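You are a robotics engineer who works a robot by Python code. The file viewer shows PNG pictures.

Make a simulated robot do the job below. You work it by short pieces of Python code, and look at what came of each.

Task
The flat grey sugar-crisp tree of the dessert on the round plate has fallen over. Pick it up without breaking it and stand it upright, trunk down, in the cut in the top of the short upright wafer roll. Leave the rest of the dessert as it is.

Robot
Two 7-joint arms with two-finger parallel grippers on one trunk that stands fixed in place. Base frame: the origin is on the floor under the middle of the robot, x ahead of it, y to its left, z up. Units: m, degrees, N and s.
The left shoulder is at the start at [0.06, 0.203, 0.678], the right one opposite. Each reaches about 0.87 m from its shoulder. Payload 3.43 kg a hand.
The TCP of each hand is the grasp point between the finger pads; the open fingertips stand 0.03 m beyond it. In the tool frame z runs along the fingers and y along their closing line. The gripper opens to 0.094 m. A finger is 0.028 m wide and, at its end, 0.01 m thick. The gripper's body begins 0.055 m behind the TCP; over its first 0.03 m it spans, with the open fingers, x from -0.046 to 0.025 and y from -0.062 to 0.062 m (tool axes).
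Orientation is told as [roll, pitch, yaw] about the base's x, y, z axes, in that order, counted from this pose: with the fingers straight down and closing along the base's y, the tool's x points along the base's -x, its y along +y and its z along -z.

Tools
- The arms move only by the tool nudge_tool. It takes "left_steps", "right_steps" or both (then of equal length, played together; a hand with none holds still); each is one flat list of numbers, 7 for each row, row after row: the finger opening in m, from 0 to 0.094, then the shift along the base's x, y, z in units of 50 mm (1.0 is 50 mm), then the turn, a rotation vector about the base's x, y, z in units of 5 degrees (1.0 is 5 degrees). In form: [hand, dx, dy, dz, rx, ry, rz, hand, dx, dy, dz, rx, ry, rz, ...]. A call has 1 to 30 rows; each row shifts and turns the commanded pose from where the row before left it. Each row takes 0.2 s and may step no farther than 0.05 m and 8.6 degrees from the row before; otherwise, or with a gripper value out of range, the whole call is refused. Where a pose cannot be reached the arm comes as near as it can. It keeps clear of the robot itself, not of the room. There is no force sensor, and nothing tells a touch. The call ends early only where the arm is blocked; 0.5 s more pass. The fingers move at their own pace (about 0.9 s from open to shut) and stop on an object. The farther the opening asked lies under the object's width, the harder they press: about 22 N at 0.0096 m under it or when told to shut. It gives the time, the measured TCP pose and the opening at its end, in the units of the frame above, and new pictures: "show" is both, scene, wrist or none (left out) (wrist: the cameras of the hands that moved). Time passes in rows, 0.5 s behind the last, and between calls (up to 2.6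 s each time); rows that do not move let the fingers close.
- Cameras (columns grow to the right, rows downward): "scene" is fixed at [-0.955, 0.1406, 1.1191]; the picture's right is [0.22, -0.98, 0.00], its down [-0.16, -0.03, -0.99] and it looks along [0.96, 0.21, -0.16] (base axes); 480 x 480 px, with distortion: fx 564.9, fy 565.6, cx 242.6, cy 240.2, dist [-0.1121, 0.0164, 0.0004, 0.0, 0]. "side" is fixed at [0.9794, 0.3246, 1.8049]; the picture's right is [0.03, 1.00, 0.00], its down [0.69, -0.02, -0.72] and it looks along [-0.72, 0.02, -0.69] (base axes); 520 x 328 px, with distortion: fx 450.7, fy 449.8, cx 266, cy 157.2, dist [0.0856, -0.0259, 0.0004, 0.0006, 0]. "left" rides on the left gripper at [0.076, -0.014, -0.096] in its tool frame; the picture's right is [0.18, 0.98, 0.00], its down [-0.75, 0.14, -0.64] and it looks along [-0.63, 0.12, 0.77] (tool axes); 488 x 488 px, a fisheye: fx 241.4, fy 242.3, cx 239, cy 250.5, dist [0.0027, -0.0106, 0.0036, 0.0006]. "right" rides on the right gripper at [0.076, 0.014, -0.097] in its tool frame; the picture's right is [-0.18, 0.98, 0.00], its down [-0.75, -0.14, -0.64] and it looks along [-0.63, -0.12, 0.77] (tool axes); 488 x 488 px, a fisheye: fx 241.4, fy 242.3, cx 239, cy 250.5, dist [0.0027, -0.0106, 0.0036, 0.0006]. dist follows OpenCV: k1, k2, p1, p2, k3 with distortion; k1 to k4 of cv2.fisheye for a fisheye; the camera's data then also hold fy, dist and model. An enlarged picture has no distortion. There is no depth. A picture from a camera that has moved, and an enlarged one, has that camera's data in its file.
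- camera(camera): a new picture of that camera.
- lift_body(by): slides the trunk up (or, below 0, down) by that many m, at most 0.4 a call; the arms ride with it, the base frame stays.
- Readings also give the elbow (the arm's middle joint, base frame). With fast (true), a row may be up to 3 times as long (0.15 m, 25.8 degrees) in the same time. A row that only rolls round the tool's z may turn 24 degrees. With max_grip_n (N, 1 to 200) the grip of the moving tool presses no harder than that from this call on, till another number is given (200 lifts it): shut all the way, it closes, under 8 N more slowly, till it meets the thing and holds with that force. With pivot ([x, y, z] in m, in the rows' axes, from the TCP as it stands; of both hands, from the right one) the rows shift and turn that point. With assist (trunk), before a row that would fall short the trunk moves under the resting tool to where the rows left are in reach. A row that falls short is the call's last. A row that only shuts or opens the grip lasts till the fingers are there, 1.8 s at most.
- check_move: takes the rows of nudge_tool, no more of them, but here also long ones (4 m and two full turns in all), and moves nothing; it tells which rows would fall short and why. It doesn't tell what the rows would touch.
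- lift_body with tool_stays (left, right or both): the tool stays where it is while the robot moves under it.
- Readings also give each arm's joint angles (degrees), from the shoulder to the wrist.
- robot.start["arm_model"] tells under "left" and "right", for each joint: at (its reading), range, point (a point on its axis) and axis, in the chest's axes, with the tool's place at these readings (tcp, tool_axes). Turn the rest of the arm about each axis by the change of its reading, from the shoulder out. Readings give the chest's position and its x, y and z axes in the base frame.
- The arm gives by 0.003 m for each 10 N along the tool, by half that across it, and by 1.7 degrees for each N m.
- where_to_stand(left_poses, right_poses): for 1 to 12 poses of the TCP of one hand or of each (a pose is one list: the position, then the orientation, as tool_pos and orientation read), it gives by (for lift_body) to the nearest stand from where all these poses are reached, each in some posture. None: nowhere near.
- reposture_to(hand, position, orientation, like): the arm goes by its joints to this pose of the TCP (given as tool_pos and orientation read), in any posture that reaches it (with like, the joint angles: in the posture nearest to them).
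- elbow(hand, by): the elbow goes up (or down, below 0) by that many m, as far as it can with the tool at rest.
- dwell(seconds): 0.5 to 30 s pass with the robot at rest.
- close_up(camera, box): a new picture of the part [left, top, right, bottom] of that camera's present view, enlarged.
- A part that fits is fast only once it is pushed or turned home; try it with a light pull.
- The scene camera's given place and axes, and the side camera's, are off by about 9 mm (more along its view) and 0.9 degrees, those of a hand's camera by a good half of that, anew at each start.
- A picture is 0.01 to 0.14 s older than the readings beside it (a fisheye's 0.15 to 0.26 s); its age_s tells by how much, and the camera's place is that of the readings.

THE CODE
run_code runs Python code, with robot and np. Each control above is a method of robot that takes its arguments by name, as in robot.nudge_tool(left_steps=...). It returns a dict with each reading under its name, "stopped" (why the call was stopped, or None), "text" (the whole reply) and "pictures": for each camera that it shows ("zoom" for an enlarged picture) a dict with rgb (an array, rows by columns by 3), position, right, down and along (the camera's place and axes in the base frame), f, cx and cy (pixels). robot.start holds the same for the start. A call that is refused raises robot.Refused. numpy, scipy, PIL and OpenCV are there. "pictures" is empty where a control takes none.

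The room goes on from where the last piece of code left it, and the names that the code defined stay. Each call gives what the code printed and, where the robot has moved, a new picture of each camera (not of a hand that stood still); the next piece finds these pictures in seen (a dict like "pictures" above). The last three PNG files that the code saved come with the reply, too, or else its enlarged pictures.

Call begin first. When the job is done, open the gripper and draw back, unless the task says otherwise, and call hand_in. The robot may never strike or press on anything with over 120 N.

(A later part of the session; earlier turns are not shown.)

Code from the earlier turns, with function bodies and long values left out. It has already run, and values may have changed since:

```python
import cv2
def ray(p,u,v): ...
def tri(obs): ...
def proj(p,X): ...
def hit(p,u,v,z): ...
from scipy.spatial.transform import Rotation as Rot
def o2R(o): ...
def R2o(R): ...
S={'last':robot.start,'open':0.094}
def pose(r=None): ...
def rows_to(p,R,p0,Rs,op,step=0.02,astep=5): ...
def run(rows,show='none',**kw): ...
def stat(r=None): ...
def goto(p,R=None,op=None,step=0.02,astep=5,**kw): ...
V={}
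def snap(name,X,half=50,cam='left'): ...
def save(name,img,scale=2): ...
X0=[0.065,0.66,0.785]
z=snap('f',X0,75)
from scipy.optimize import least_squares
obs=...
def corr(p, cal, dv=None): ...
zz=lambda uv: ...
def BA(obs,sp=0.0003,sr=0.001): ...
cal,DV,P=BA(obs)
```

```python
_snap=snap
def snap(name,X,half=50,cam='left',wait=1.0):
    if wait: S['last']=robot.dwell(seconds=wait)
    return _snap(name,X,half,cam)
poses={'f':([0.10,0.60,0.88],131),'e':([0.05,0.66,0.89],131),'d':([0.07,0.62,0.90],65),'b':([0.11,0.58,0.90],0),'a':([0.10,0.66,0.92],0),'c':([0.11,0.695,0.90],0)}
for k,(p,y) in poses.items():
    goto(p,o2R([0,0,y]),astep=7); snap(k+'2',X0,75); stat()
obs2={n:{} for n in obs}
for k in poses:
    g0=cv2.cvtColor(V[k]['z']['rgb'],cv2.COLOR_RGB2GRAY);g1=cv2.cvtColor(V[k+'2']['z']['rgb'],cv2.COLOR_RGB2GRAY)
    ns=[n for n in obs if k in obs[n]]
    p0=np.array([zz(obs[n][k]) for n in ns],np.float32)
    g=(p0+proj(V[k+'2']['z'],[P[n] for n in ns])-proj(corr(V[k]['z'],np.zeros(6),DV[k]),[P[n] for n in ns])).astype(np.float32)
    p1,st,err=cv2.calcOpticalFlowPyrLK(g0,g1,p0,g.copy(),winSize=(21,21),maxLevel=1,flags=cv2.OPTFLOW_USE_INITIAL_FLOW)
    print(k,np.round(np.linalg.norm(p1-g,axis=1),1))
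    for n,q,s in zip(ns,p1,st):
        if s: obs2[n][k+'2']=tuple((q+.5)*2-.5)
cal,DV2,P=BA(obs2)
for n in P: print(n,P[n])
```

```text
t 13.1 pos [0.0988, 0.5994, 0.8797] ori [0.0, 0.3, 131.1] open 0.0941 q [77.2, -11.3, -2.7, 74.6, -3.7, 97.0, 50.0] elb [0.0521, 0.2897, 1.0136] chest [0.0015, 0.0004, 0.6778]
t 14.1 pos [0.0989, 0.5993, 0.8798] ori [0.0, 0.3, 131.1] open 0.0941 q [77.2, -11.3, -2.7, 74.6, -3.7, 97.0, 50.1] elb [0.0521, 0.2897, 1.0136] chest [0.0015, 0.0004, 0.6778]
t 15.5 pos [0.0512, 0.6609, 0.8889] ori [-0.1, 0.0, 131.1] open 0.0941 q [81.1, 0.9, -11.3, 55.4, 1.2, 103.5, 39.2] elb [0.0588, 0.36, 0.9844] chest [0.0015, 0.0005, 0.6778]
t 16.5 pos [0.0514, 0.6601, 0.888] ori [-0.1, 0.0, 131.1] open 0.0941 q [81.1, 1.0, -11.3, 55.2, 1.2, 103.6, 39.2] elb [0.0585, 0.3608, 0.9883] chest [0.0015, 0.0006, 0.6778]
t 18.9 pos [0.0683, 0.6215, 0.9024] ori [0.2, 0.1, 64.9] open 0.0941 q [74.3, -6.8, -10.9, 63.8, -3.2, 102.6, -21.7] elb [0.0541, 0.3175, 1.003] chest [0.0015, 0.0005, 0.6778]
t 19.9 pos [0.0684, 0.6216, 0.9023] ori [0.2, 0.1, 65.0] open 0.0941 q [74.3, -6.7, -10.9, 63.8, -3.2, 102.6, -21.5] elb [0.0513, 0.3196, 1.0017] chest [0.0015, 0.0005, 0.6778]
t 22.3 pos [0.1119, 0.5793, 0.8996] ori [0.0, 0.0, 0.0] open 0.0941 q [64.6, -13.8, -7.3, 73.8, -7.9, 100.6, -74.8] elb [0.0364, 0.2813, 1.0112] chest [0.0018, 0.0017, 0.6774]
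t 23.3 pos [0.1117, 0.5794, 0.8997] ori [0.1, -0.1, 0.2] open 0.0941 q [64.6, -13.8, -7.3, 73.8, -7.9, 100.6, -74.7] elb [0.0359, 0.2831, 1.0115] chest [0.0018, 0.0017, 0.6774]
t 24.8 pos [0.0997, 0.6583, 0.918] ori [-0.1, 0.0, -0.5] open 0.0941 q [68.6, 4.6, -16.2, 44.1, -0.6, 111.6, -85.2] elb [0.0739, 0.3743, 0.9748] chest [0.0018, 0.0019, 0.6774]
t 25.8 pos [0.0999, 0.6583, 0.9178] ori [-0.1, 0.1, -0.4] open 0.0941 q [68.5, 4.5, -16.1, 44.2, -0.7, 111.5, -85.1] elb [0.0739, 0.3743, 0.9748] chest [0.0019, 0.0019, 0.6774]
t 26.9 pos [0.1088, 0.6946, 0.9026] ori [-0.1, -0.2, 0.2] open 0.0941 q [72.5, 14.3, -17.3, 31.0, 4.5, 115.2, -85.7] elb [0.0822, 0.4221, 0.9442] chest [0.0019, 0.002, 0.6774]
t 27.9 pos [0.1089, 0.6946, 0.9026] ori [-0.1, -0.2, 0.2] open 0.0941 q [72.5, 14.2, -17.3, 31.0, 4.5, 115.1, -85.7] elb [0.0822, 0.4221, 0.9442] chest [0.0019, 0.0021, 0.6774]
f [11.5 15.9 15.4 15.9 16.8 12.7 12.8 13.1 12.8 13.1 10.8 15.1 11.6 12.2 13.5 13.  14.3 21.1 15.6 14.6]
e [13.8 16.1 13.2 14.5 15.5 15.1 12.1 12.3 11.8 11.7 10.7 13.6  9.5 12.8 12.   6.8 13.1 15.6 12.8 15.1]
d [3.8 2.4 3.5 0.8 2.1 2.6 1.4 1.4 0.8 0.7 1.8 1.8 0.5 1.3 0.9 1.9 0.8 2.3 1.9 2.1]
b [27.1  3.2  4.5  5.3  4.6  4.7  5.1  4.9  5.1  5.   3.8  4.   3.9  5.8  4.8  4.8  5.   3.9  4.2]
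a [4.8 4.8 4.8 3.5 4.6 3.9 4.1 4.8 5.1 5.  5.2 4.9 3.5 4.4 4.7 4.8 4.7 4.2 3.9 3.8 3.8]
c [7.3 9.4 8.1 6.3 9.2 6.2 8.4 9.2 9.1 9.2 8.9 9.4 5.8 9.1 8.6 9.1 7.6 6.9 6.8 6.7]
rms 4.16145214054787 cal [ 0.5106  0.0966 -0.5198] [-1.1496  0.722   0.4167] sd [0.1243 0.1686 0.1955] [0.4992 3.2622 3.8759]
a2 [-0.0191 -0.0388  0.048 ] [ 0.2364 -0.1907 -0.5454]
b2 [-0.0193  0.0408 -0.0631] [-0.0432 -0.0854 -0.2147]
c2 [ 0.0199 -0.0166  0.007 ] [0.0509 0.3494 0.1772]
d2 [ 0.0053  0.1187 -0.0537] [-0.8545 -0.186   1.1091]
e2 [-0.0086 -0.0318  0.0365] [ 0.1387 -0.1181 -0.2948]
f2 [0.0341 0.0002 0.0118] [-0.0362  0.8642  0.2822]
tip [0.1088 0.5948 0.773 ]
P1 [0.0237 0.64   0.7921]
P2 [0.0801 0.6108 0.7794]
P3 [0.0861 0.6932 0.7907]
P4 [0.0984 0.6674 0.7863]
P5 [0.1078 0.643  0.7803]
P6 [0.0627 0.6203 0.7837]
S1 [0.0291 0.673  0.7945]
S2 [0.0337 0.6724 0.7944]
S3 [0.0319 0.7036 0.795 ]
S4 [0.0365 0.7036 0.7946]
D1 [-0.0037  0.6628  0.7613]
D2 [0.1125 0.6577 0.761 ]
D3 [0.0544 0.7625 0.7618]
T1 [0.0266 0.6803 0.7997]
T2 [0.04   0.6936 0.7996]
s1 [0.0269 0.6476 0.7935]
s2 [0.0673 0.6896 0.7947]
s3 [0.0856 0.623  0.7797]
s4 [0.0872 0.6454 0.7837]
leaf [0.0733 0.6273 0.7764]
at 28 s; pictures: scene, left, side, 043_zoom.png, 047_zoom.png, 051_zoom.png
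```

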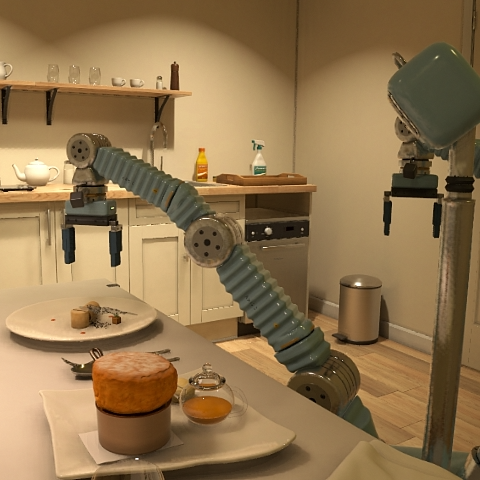

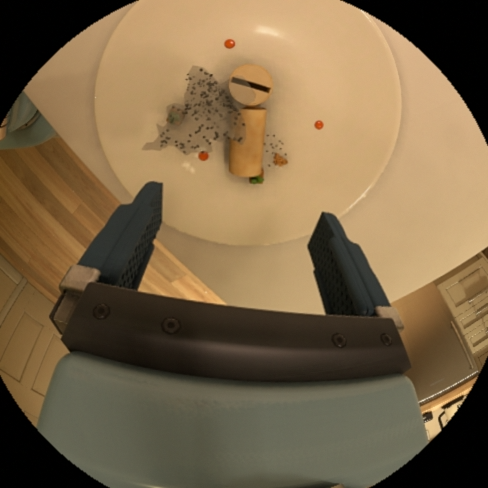

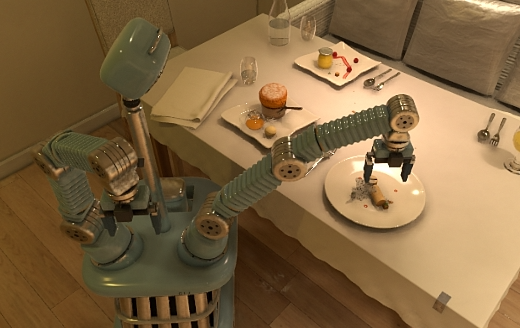

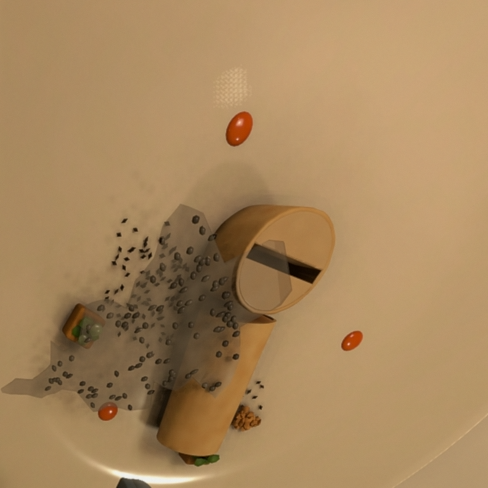

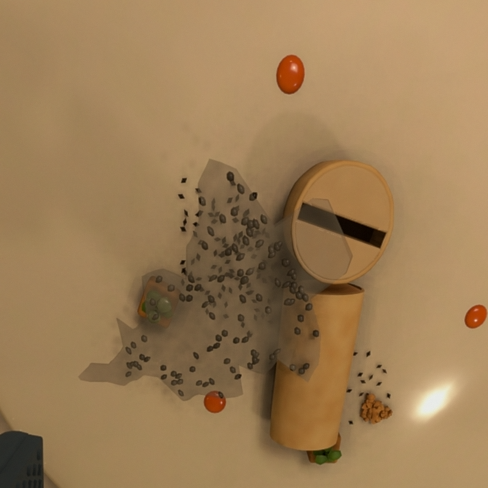

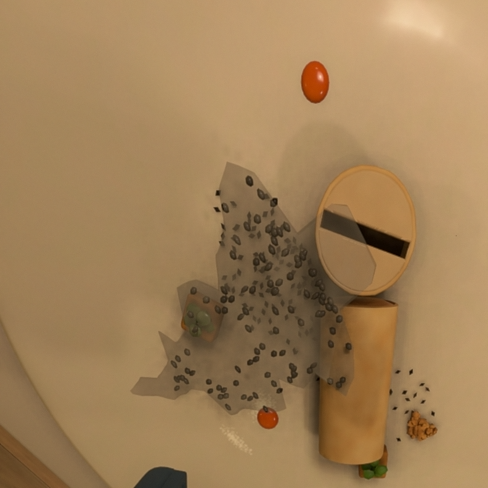

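```python
goto([0.12,0.60,0.90],o2R([0,0,131]),astep=7)
F={}
for op in (0.094,0.06,0.02):
    S['open']=op; run([[op,0,0,0,0,0,0]]); S['last']=robot.dwell(seconds=1.0)
    z=robot.close_up(camera='left',box=[130,130,360,360])['pictures']['zoom']
    F[op]=dict(z=z,pose=pose(),op=S['last']['left_opening']); stat()
    save('f%d'%(op*1000),z['rgb'])
```

```text
t 32.1 pos [0.1206, 0.6014, 0.9001] ori [0.2, -0.3, 130.8] open 0.0941 q [58.8, -9.4, -11.9, 67.8, -8.8, 102.1, 56.6] elb [0.0437, 0.307, 1.0049] chest [0.0018, 0.0017, 0.6774]
t 33.4 pos [0.1207, 0.6016, 0.9001] ori [0.2, -0.1, 130.6] open 0.0941 q [58.8, -9.4, -11.9, 67.7, -8.7, 102.2, 56.3] elb [0.0437, 0.307, 1.0049] chest [0.0018, 0.0018, 0.6774]
t 35.2 pos [0.1208, 0.6013, 0.9004] ori [0.3, -0.1, 130.6] open 0.06 q [58.8, -9.3, -11.9, 67.7, -8.8, 102.3, 56.4] elb [0.0437, 0.307, 1.0049] chest [0.0018, 0.0018, 0.6774]
t 37.0 pos [0.1206, 0.601, 0.8997] ori [0.0, 0.2, 130.5] open 0.0199 q [58.8, -9.6, -12.1, 68.1, -8.3, 102.0, 56.3] elb [0.0408, 0.3065, 1.0057] chest [0.0018, 0.0018, 0.6774]
at 37 s; pictures: scene, left, side, f94.png, f60.png, f20.png
```

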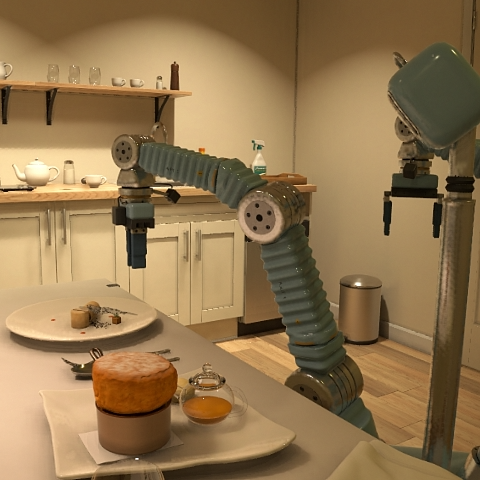

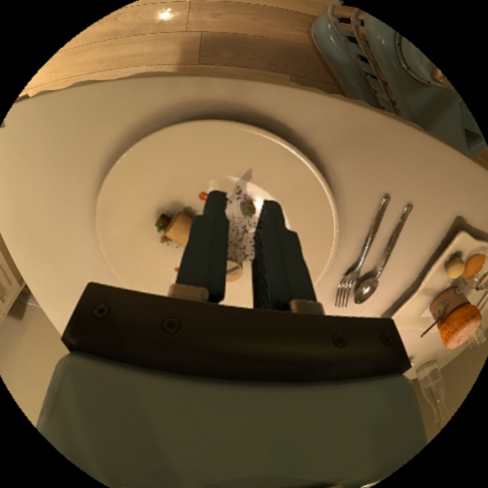

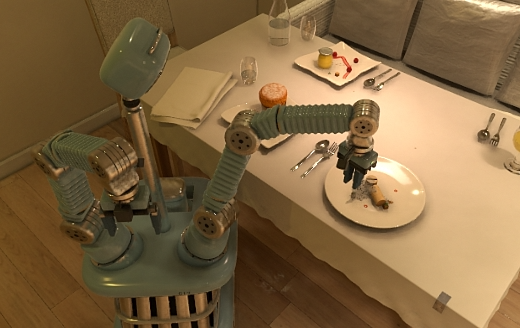

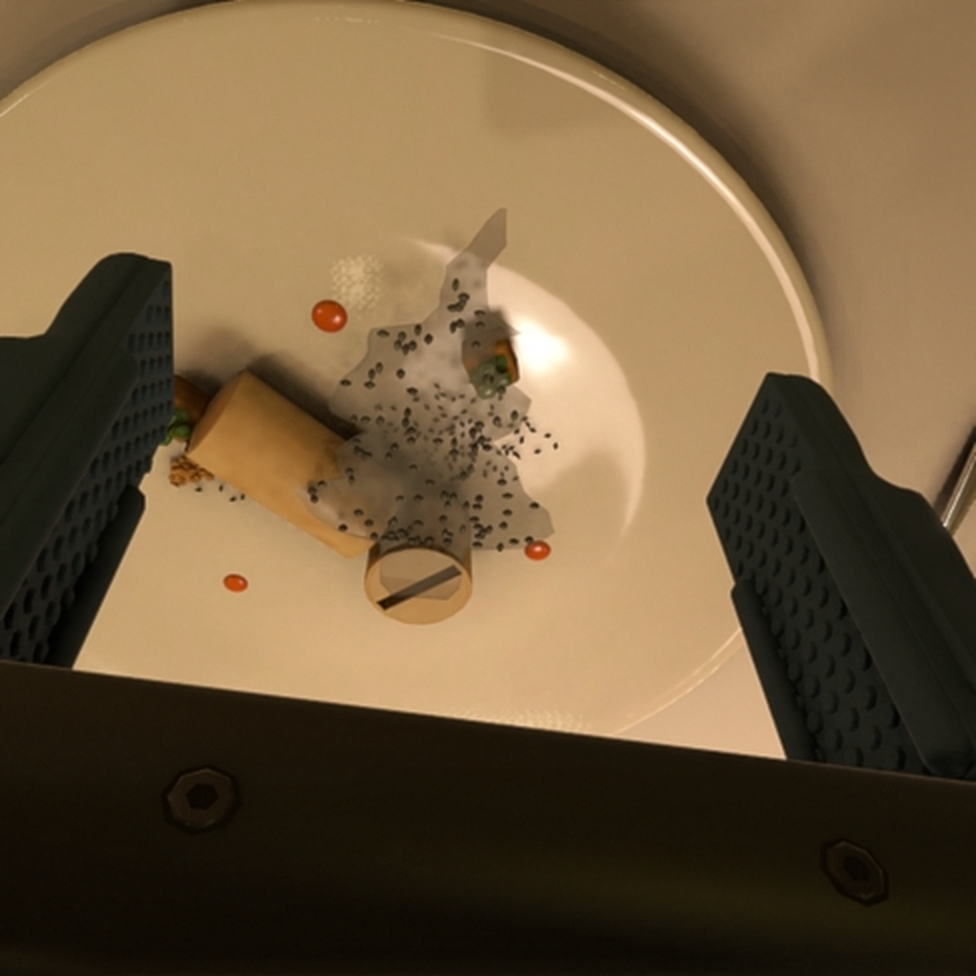

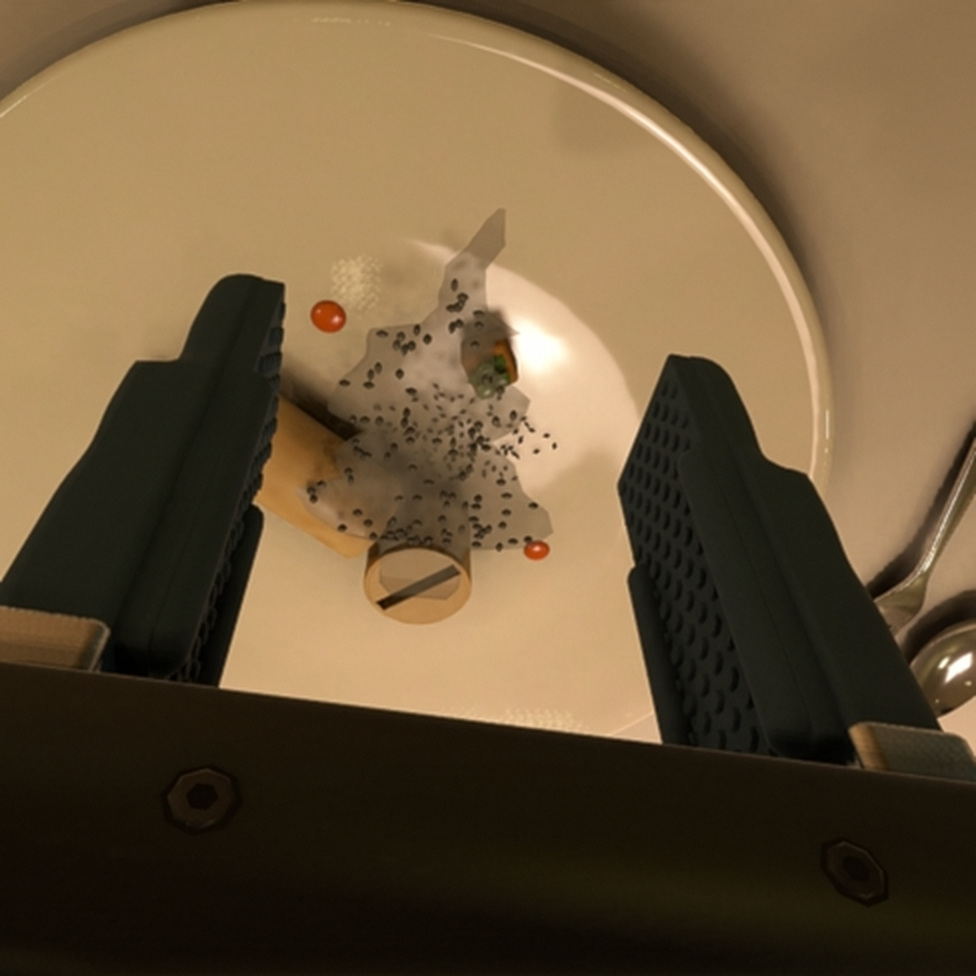

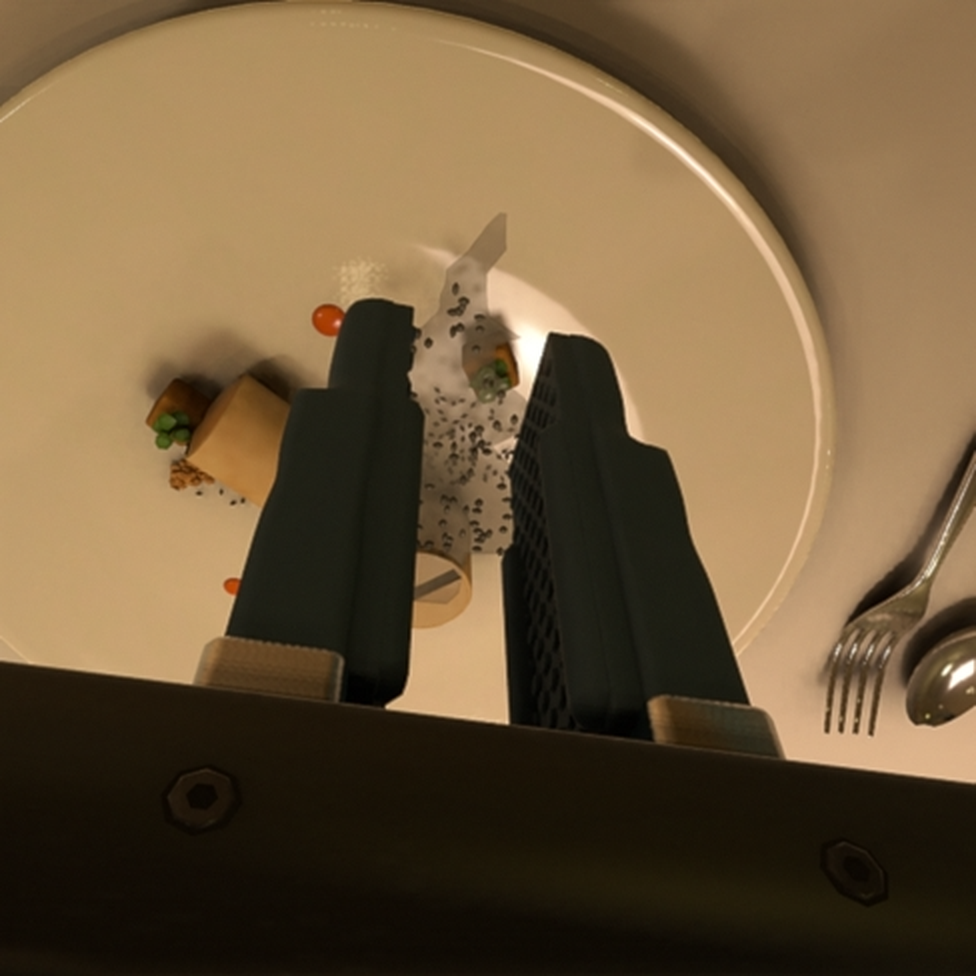

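```python
def toolR(yaw,tilt,roll=0):
    # tilt>0: camera side (tool +x) goes down, fingers lean away from it
    return o2R([0,0,yaw])@Rot.from_euler('yx',[-tilt,roll],degrees=True).as_matrix()
R=toolR(131,25); print(R)
goto([0.105,0.61,0.865],R,op=0.094); z=snap('g',X0,80); save('vg',z['rgb'])
goto([0.05,0.62,0.875],toolR(100,25)); z=snap('h',X0,80); save('vh',z['rgb'])
goto([0.13,0.66,0.875],toolR(170,25),astep=7); z=snap('i',X0,80); save('vi',z['rgb'])
```

```text
[[ 0.5946 -0.7547 -0.2773]
 [-0.684  -0.6561  0.319 ]
 [-0.4226  0.     -0.9063]]
t 38.8 pos [0.1064, 0.6092, 0.8663] ori [-0.1, -25.4, 131.2] open 0.0939 q [64.1, -18.5, 1.6, 90.6, -32.2, 80.2, 69.4] elb [0.0287, 0.2574, 1.016] chest [0.0019, 0.0016, 0.6776]
t 41.7 pos [0.0476, 0.6217, 0.874] ori [0.1, -24.9, 99.9] open 0.0939 q [53.6, -25.9, -17.0, 92.9, -25.7, 70.4, 28.6] elb [-0.0193, 0.2315, 1.0102] chest [0.0017, 0.0016, 0.6776]
t 45.4 pos [0.1286, 0.6595, 0.8755] ori [-0.2, -25.1, 170.3] open 0.0939 q [63.4, 2.6, 2.1, 61.2, -34.4, 104.0, 101.1] elb [0.0828, 0.3624, 0.9808] chest [0.0019, 0.0018, 0.6776]
at 46 s; pictures: scene, left, side, vg.png, vh.png, vi.png
```

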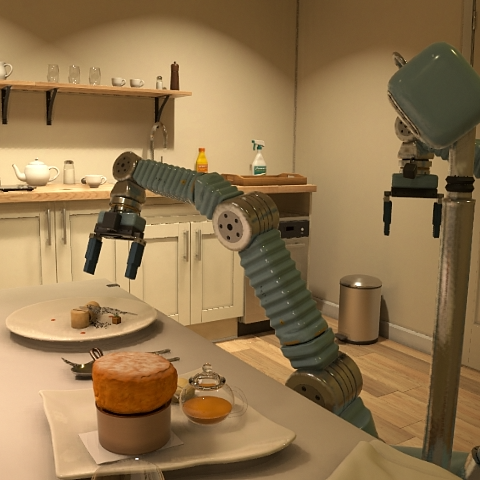

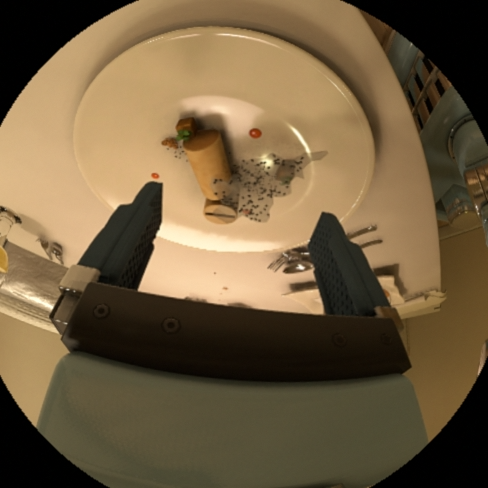

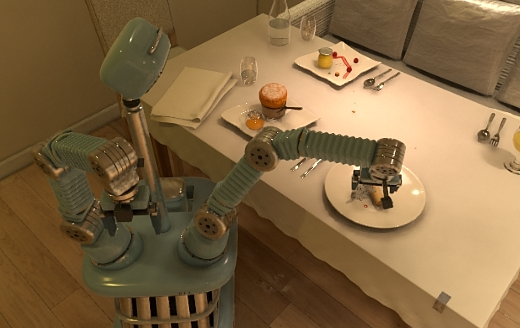

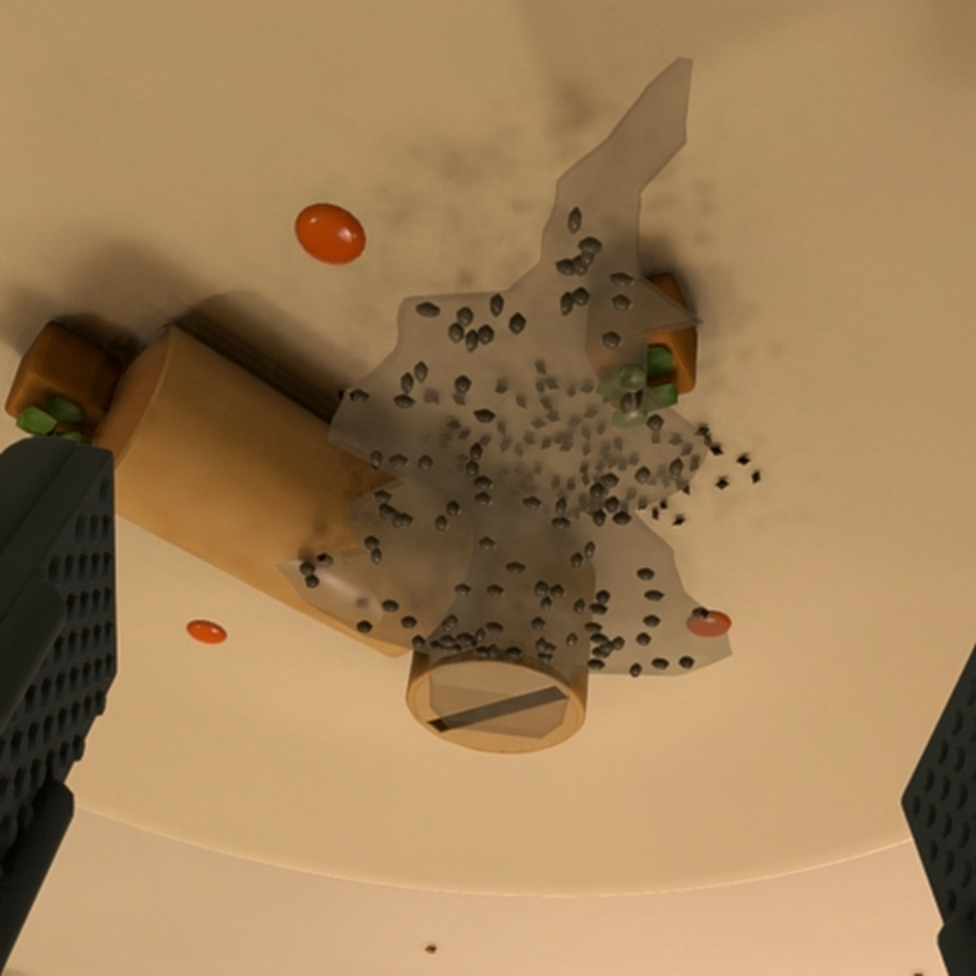

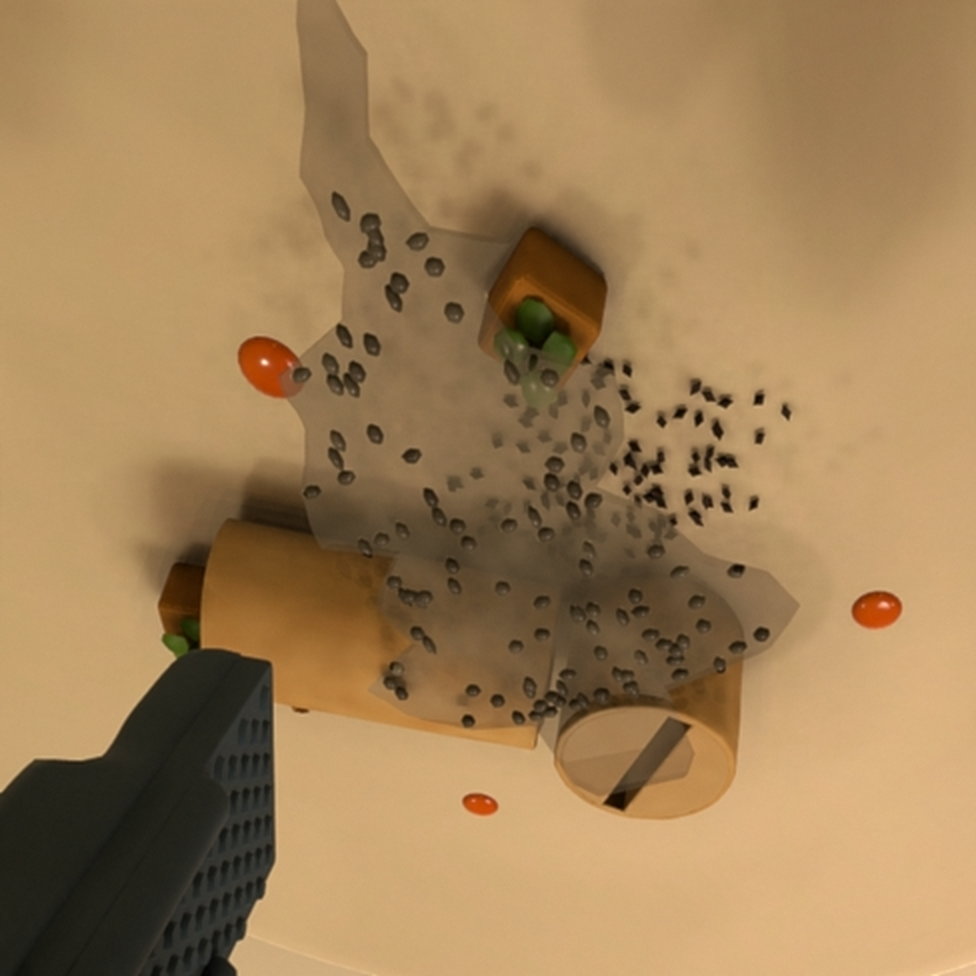

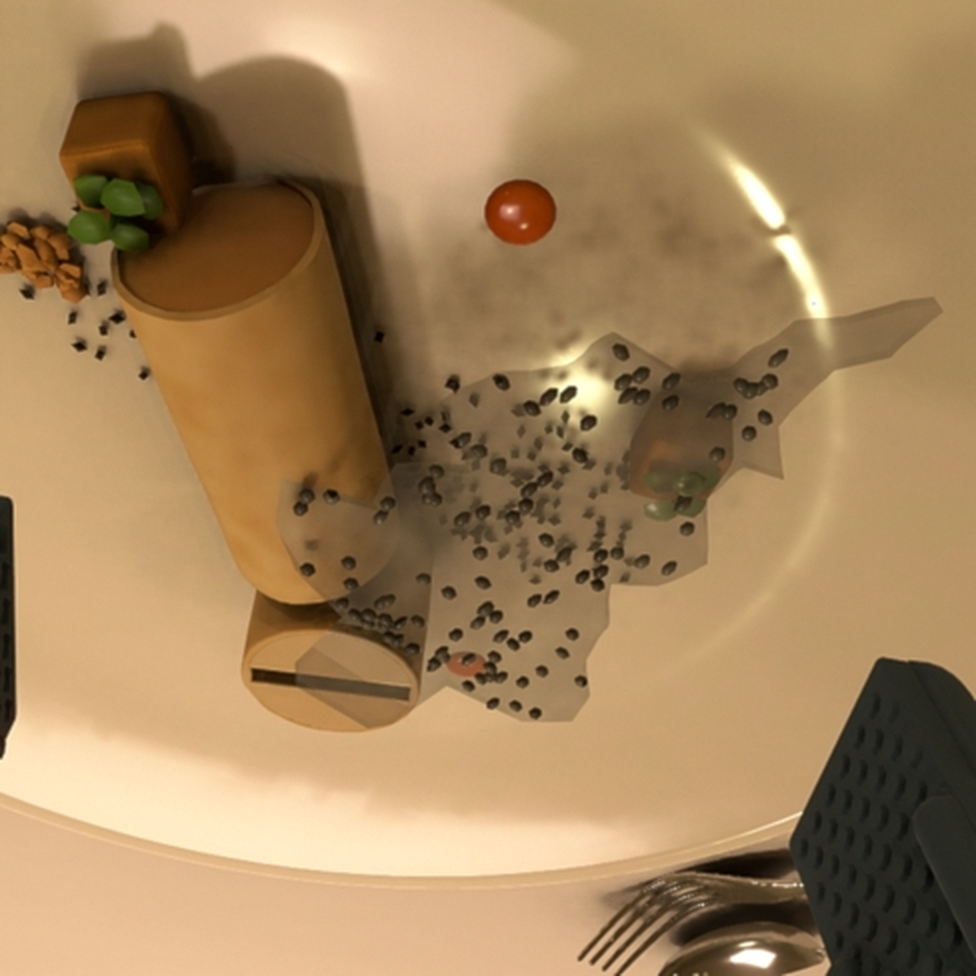

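```python
new={'g':dict(tip=(688,58),P1=(732,654),P2=(705,322),P3=(278,566),P4=(329,437),P5=(402,299),S1=(569,698),S2=(559,686),S3=(439,732),S4=(426,720),D1=(709,623),D2=(330,233),D3=(207,631),T1=(542,739),T2=(442,721),s1=(686,662),s2=(364,627),s3=(612,339),s4=(485,415)),
'h':dict(P1=(799,605),P3=(368,690),P4=(319,546),S1=(692,725),S2=(670,717),S3=(623,810),S4=(602,804),D1=(877,609),D2=(269,367),D3=(480,804),s1=(762,634),s2=(468,721),s3=(454,312),s4=(412,456)),
'i':dict(tip=(940,306),P1=(573,721),P2=(783,478),P3=(281,479),P5=(613,333),P6=(708,562),S1=(408,701),S2=(410,686),S3=(250,682),S4=(252,668),D1=(466,664),D2=(520,212),T1=(369,727),T2=(295,675),s1=(535,712),s2=(307,569),s3=(717,453),s4=(581,455))}
allobs={n:dict(obs[n]) for n in obs}
for v in new:
    for n,uv in new[v].items(): allobs[n][v]=uv
for n in obs2:
    for v,uv in obs2[n].items():
        if (n,v)!=('tip','b2'): allobs[n][v]=uv
del allobs['leaf']
def intool(p,ps):
    t,R=ps;q=dict(p);q.update(position=R.T@(np.array(p['position'])-t),right=R.T@p['right'],down=R.T@p['down'],along=R.T@p['along']);return q
for k in ('g','h','i','a2'): 
    q=intool(V[k]['z'],V[k]['pose']);print(q['position'],q['right'],q['along'])
fobs=[(0.094,1,-1,(171,263)),(0.06,1,-1,(284,283)),(0.02,1,-1,(413,307)),(0.094,1,1,(768,373)),(0.06,1,1,(669,354)),(0.02,1,1,(549,333)),(0.094,-1,1,(707,500)),(0.06,-1,1,(618,485))]
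def BA2(obs,loose=set('abcdef'),usef=True):
    names=list(obs);views=sorted({v for n in names for v in obs[n]})
    X=np.array([P[n] for n in names])
    sp=np.array([0.01 if v in loose else 0.0005 for v in views])[:,None];sr=np.array([0.05 if v in loose else 0.002 for v in views])[:,None]
    def res(x):
        cal=x[:6];fw,fz,fy=x[6:9];x=x[9:];dv=x[:6*len(views)].reshape(-1,6);Pp=x[6*len(views):].reshape(-1,3)
        r=[cal[:3]/0.009,cal[3:]/0.005,(dv[:,:3]/sr).ravel(),(dv[:,3:]/sp).ravel(),[(fw-0.014)/0.002,(fz-0.03)/0.0007,fy/0.001]]
        if usef:
          for op,sx,sy,uv in fobs:
            cam=corr(intool(F[op]['z'],F[op]['pose']),cal)
            r.append((proj(cam,[sx*fw,sy*(F[op]['op']/2+fy),fz])[0]-zz(uv))/0.7)
        for j,v in enumerate(views):
            cam=corr(V[v]['z'],cal,dv[j]);idx=[i for i,n in enumerate(names) if v in obs[n]]
            r.append(((proj(cam,Pp[idx])-np.array([zz(obs[names[i]][v]) for i in idx]))/(2.0 if v.endswith('2') else 0.6)).ravel())
        return np.concatenate(r)
    s=least_squares(res,np.r_[np.zeros(6),0.014,0.03,0,np.zeros(6*len(views)),X.ravel()],loss='soft_l1',x_scale=0.001,max_nfev=60)
    x=s.x;cov=np.linalg.pinv(s.jac.T@s.jac)
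    print('rms',np.sqrt(np.mean(s.fun**2)),'med',np.median(abs(s.fun)),'cal',np.degrees(x[:3]),x[3:6]*1000,'sd',np.degrees(np.sqrt(np.diag(cov))[:3]),np.sqrt(np.diag(cov))[3:6]*1000,'finger',x[6:9])
    dv=x[9:9+6*len(views)].reshape(-1,6)
    for v,d in zip(views,dv): print(v,np.degrees(d[:3]),d[3:]*1000)
    return x[:6],dict(zip(views,dv)),dict(zip(names,x[9+6*len(views):].reshape(-1,3)))
_=BA2(allobs,usef=False)
cal,DV,P=BA2(allobs)
for n in P: print(n,P[n],_[2][n])
```

```text
[ 0.0759 -0.0144 -0.0951] [0.1842 0.9829 0.0008] [-0.6307  0.1175  0.7672]
[ 0.0768 -0.0136 -0.0954] [0.1838 0.983  0.0006] [-0.6308  0.1174  0.767 ]
[ 0.0762 -0.0151 -0.0964] [0.1842 0.9829 0.0021] [-0.6303  0.1164  0.7676]
[ 0.0776 -0.0135 -0.0974] [0.1838 0.983  0.0009] [-0.6322  0.1174  0.7658]
rms 0.9995398375047481 med 0.2549666032067819 cal [ 0.5419  0.0406 -0.35  ] [-0.9926 -0.7769  2.8813] sd [0.1599 0.2362 0.1932] [0.756  1.3317 1.538 ] finger [ 0.014  0.03  -0.   ]
a [ 0.0737 -0.15    0.0042] [ 1.1692  1.1934 -0.8071]
a2 [-0.0351 -0.0291  0.025 ] [ 0.2057 -0.174  -0.3169]
b [ 0.0806  0.0406 -0.0555] [ 0.4286 -2.2957  1.7237]
b2 [-0.067   0.0513 -0.0223] [-0.133  -0.1633 -0.2922]
c [-0.1521 -0.0404  0.0385] [ 1.2007 -1.7085  0.539 ]
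c2 [ 0.0445 -0.0166  0.0083] [ 0.1211  0.222  -0.012 ]
d [-0.1474  0.1936 -0.0048] [0.6499 0.6116 0.1076]
d2 [ 0.0065  0.0968 -0.0026] [-0.4684 -0.1567  0.3426]
e [-0.0908  0.054  -1.9864] [-2.1037 -3.5612  0.7206]
e2 [-0.0044 -0.1158  0.0076] [ 0.5175 -0.0171 -0.385 ]
f [0.0236 0.0021 0.1156] [-5.5016  5.013  -0.1681]
f2 [ 0.0616 -0.0494 -0.0411] [0.2372 0.7496 0.0208]
g [ 0.0391 -0.0067 -0.0044] [-0.195  -0.0584  0.0731]
h [0.0346 0.1045 0.1165] [-0.569  -0.0497  0.4616]
i [-0.0338 -0.0076 -0.0021] [ 0.1625 -0.0227  0.1202]
rms 1.0022611307740716 med 0.2578940202999055 cal [ 0.6092  0.1332 -0.4524] [-1.4499 -0.134   3.434 ] sd [0.1509 0.1889 0.1416] [0.4855 0.5912 0.8783] finger [0.0138 0.03   0.0012]
a [ 0.0836 -0.2426  0.0016] [ 0.6958  1.386  -1.0892]
a2 [-0.0139 -0.0206  0.0292] [ 0.145  -0.0648 -0.3807]
b [ 0.0775 -0.0572 -0.0555] [ 0.1017 -1.5989  1.5531]
b2 [-0.0107  0.0459 -0.0163] [-0.1376  0.0911 -0.236 ]
c [-0.1363 -0.1413  0.0286] [ 0.5609 -1.7257  0.374 ]
c2 [0.0516 0.0074 0.007 ] [-0.028   0.2542 -0.0434]
d [-0.0976  0.1306 -0.0065] [ 0.4871  0.4444 -0.0448]
d2 [ 0.007   0.0856 -0.0016] [-0.4377 -0.1601  0.3277]
e [-0.0465  0.0491 -1.9946] [-1.7392 -4.155   0.6365]
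e2 [-0.0463 -0.1493  0.0125] [ 0.7572 -0.269  -0.4221]
f [ 0.0551 -0.0118  0.1068] [-5.2995  4.8535 -0.108 ]
f2 [ 0.0696 -0.0658 -0.0502] [0.3716 0.7638 0.0368]
g [ 0.0405  0.0042 -0.0046] [-0.1689 -0.0399  0.1172]
h [0.042  0.1018 0.1169] [-0.407  -0.0897  0.4232]
i [-0.0737 -0.0028  0.0056] [ 0.1262 -0.1579  0.1356]
tip [0.1094 0.5955 0.7696] [0.1092 0.5952 0.7685]
P1 [0.0246 0.6402 0.7904] [0.024  0.6403 0.7895]
P2 [0.0807 0.6115 0.7769] [0.0803 0.6113 0.7759]
P3 [0.0866 0.6926 0.7894] [0.0865 0.6928 0.7884]
P4 [0.0988 0.6677 0.7832] [0.0987 0.6678 0.7822]
P5 [0.1082 0.6433 0.7779] [0.1081 0.6432 0.7769]
P6 [0.0633 0.6208 0.7811] [0.0629 0.6207 0.7801]
S1 [0.0299 0.6731 0.7919] [0.0294 0.6734 0.791 ]
S2 [0.0344 0.6727 0.7917] [0.0339 0.6729 0.7909]
S3 [0.0326 0.704  0.7919] [0.0323 0.7044 0.791 ]
S4 [0.0372 0.7037 0.7918] [0.0369 0.7041 0.7909]
D1 [-0.0029  0.6631  0.7587] [-0.0035  0.6633  0.7577]
D2 [0.1128 0.6579 0.7589] [0.1128 0.6578 0.7578]
D3 [0.0551 0.7627 0.7589] [0.0549 0.7633 0.758 ]
T1 [0.0275 0.6804 0.7973] [0.027  0.6807 0.7965]
T2 [0.0407 0.694  0.7964] [0.0404 0.6943 0.7955]
s1 [0.0277 0.6478 0.7911] [0.0272 0.6479 0.7902]
s2 [0.068  0.6897 0.7921] [0.0678 0.69   0.7912]
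s3 [0.086  0.6234 0.7777] [0.0858 0.6233 0.7767]
s4 [0.0876 0.6456 0.7816] [0.0874 0.6455 0.7806]
at 46 s; pictures: none, as the robot has not moved
```

```python
tp=np.array([P[n] for n in ['tip','P1','P2','P3','P4','P5','P6','T1','T2']])
c0=tp.mean(0);n=np.linalg.svd(tp-c0)[2][2];n*=np.sign(n[2]);print('n',n,np.degrees(np.arccos(n[2])),(tp-c0)@n*1000,[(P[k]-c0)@n*1000 for k in ('s1','s2','s3','s4')])
ex=P['T1']-P['T2'];ex-=n*(ex@n);ex/=np.linalg.norm(ex);ey=np.cross(n,ex)
if ey@(P['tip']-c0)<0: print('flip')
O=(P['T1']+P['T2'])/2;O-=n*((O-c0)@n)
print('ex',ex,'ey',ey,'O',O)
def rect(cam,O,ex,ey,xr=(-0.065,0.065),yr=(-0.015,0.13),res=0.00014):
    xs=np.arange(xr[0],xr[1],res);ys=np.arange(yr[1],yr[0],-res)
    XX,YY=np.meshgrid(xs,ys);pts=O+XX.reshape(-1,1)*ex+YY.reshape(-1,1)*ey
    uv=proj(cam,pts).reshape(*XX.shape,2).astype(np.float32)
    im=cv2.remap(np.ascontiguousarray(cam['rgb']),uv[...,0],uv[...,1],cv2.INTER_CUBIC)
    for x in np.arange(np.ceil(xr[0]*100),xr[1]*100):
        u=int((x/100-xr[0])/res);cv2.line(im,(u,0),(u,12),(0,0,255),1);cv2.putText(im,'%d'%(x*10),(u-10,25),0,0.4,(0,0,255),1)
        for y in np.arange(np.ceil(yr[0]*100),yr[1]*100):
            v=int((yr[1]-y/100)/res);cv2.drawMarker(im,(u,v),(0,0,255),cv2.MARKER_CROSS,5)
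    for y in np.arange(np.ceil(yr[0]*100),yr[1]*100):
        v=int((yr[1]-y/100)/res);cv2.putText(im,'%d'%(y*10),(2,v+4),0,0.4,(0,0,255),1)
    return im
CAM=lambda v:corr(V[v]['z'],cal,DV.get(v))
for v in ('a','c','e'): save('r'+v,rect(CAM(v),O,ex,ey),1)
for k in P: print(k,np.round(np.array([(P[k]-O)@ex,(P[k]-O)@ey,(P[k]-O)@n])*1000,1))
```

```text
n [ 0.1553 -0.1614  0.9746] 12.941575162773045 [-0.0739 -0.1558  0.0531  0.0437 -0.0583  0.153  -0.0368  0.5714 -0.4963] [np.float64(-0.24341589355908722), np.float64(0.23424310604306256), np.float64(-0.2745717720759794), np.float64(0.15651509838153277)]
ex [-0.7062 -0.708  -0.0047] ey [ 0.6908 -0.6875 -0.2239] O [0.0341 0.6872 0.7968]
tip [ 11.8 121.1  -0.1]
P1 [40.  27.2 -0.2]
P2 [20.8 88.6  0.1]
P3 [-40.9  34.2   0. ]
P4 [-31.8  61.1  -0.1]
P5 [-21.2  85.6   0.2]
P6 [26.4 69.4 -0. ]
S1 [13.   7.8 -3.2]
S2 [10.1 11.3 -2.6]
S3 [-10.8 -11.4  -7.7]
S4 [-13.9  -8.1  -7.1]
D1 [ 43.4  -0.4 -39. ]
D2 [-34.7  83.  -20. ]
D3 [-68.1 -28.9 -45.8]
T1 [ 9.5 -0.   0.6]
T2 [-9.5 -0.  -0.5]
s1 [32.4 23.9 -0.2]
s2 [-25.8  22.8   0.2]
s3 [ 8.6 84.  -0.3]
s4 [-8.2 69.   0.2]
at 46 s; pictures: ra.png, rc.png, re.png
```

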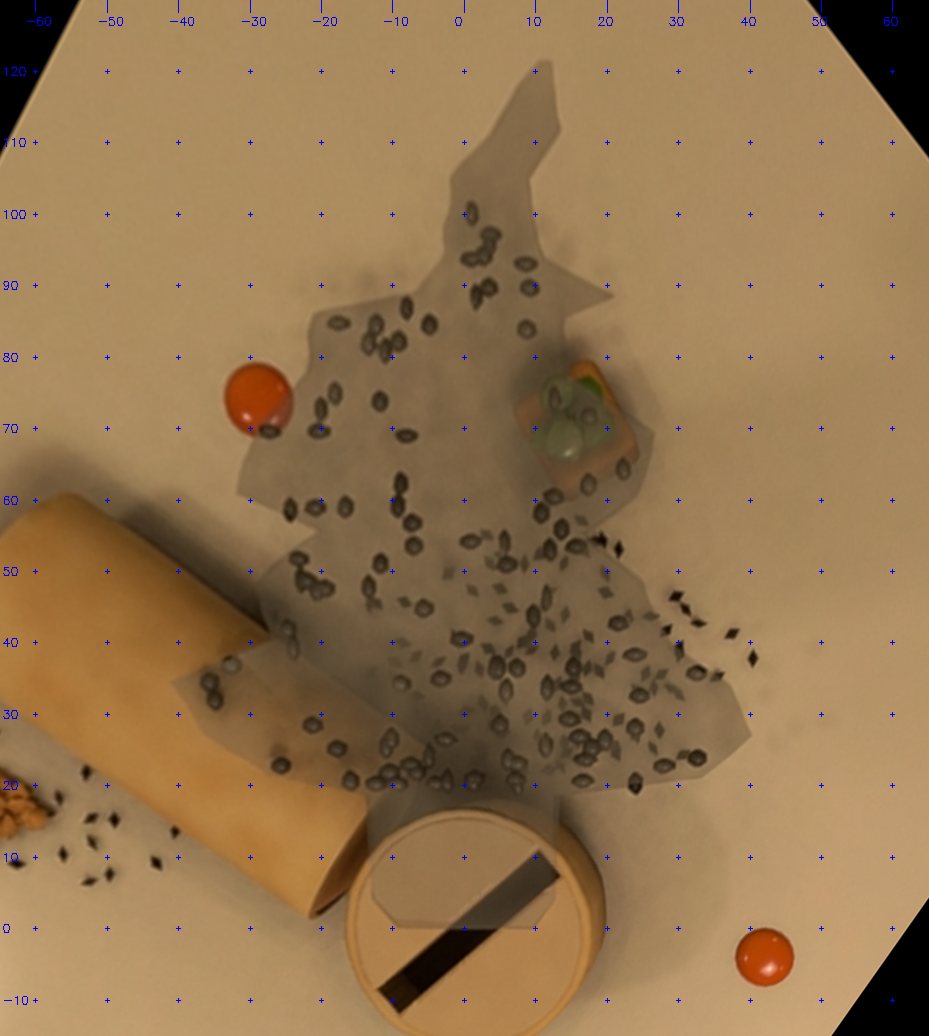

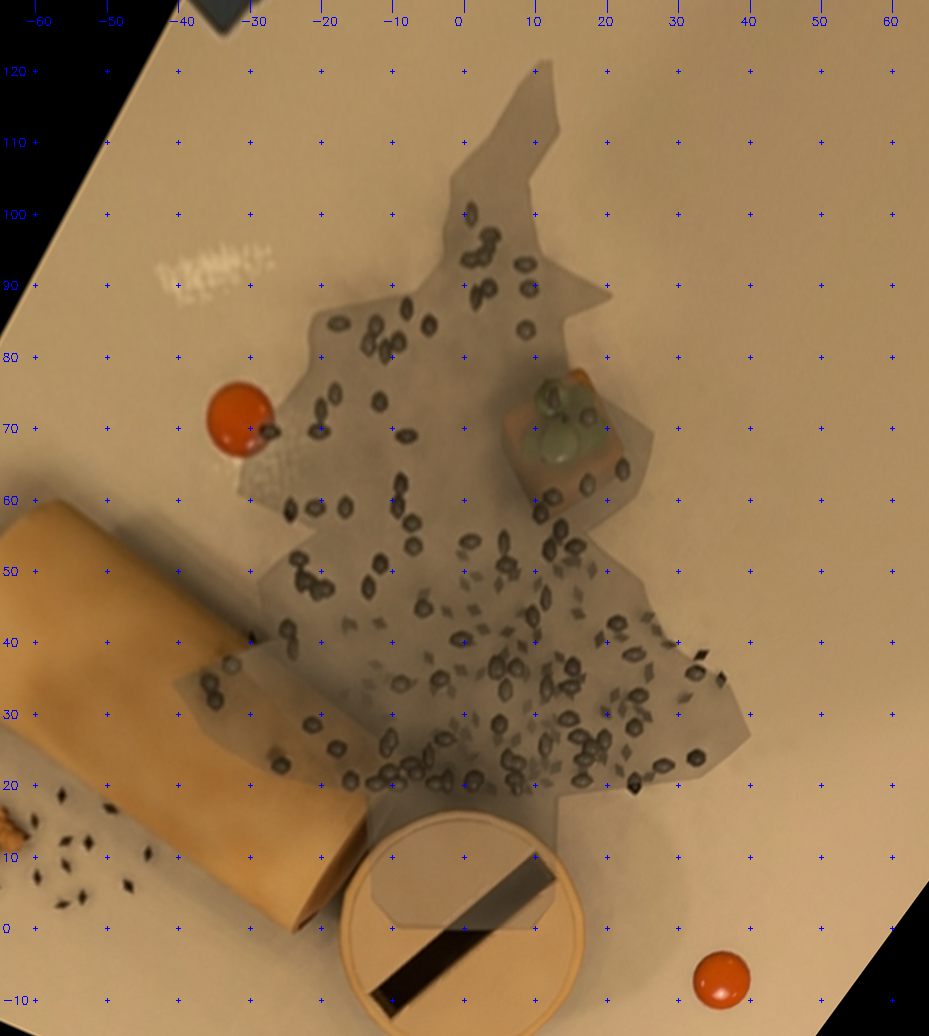

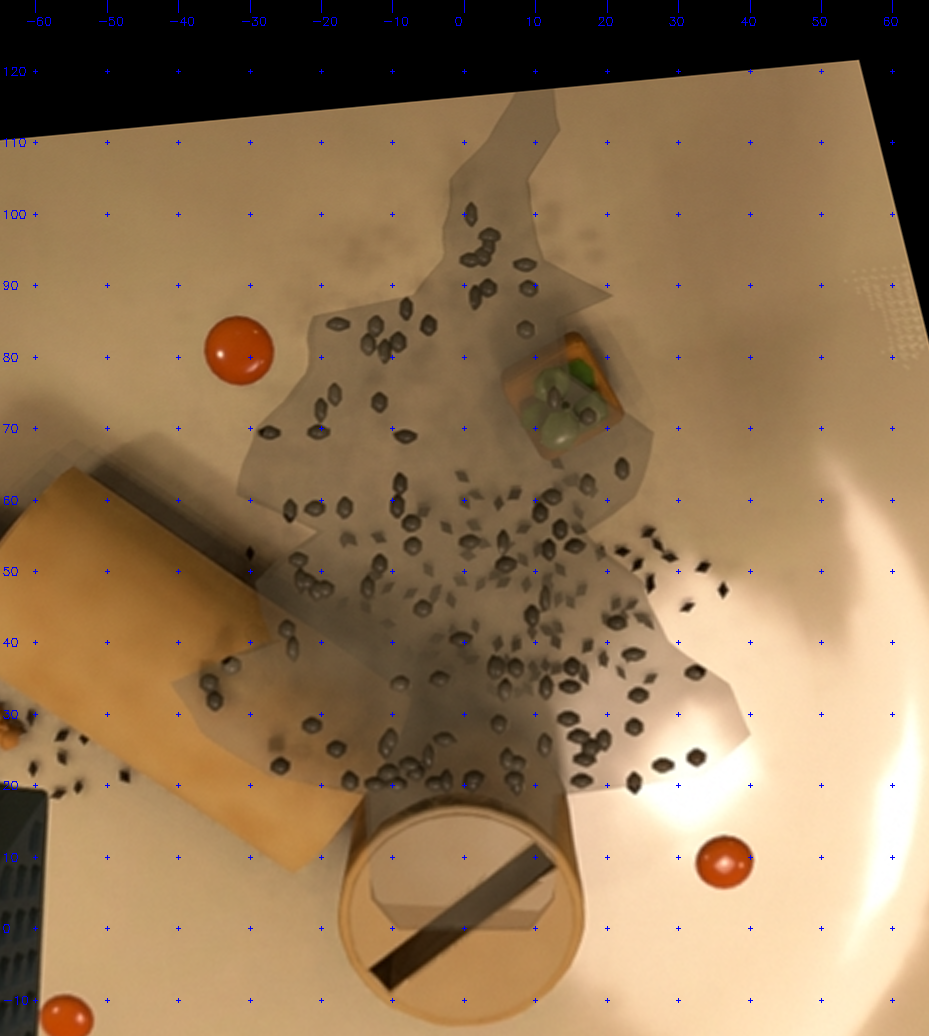

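```python
z1=robot.close_up(camera='scene',box=[0,240,170,410])['pictures']['zoom']; save('s1',z1['rgb'])
z2=robot.close_up(camera='scene',box=[65,280,145,360])['pictures']['zoom']; save('s2',z2['rgb'])
save('full_a2',V['a2']['full']['rgb'])
```

```text
at 46 s; pictures: s1.png, s2.png, full_a2.png
```

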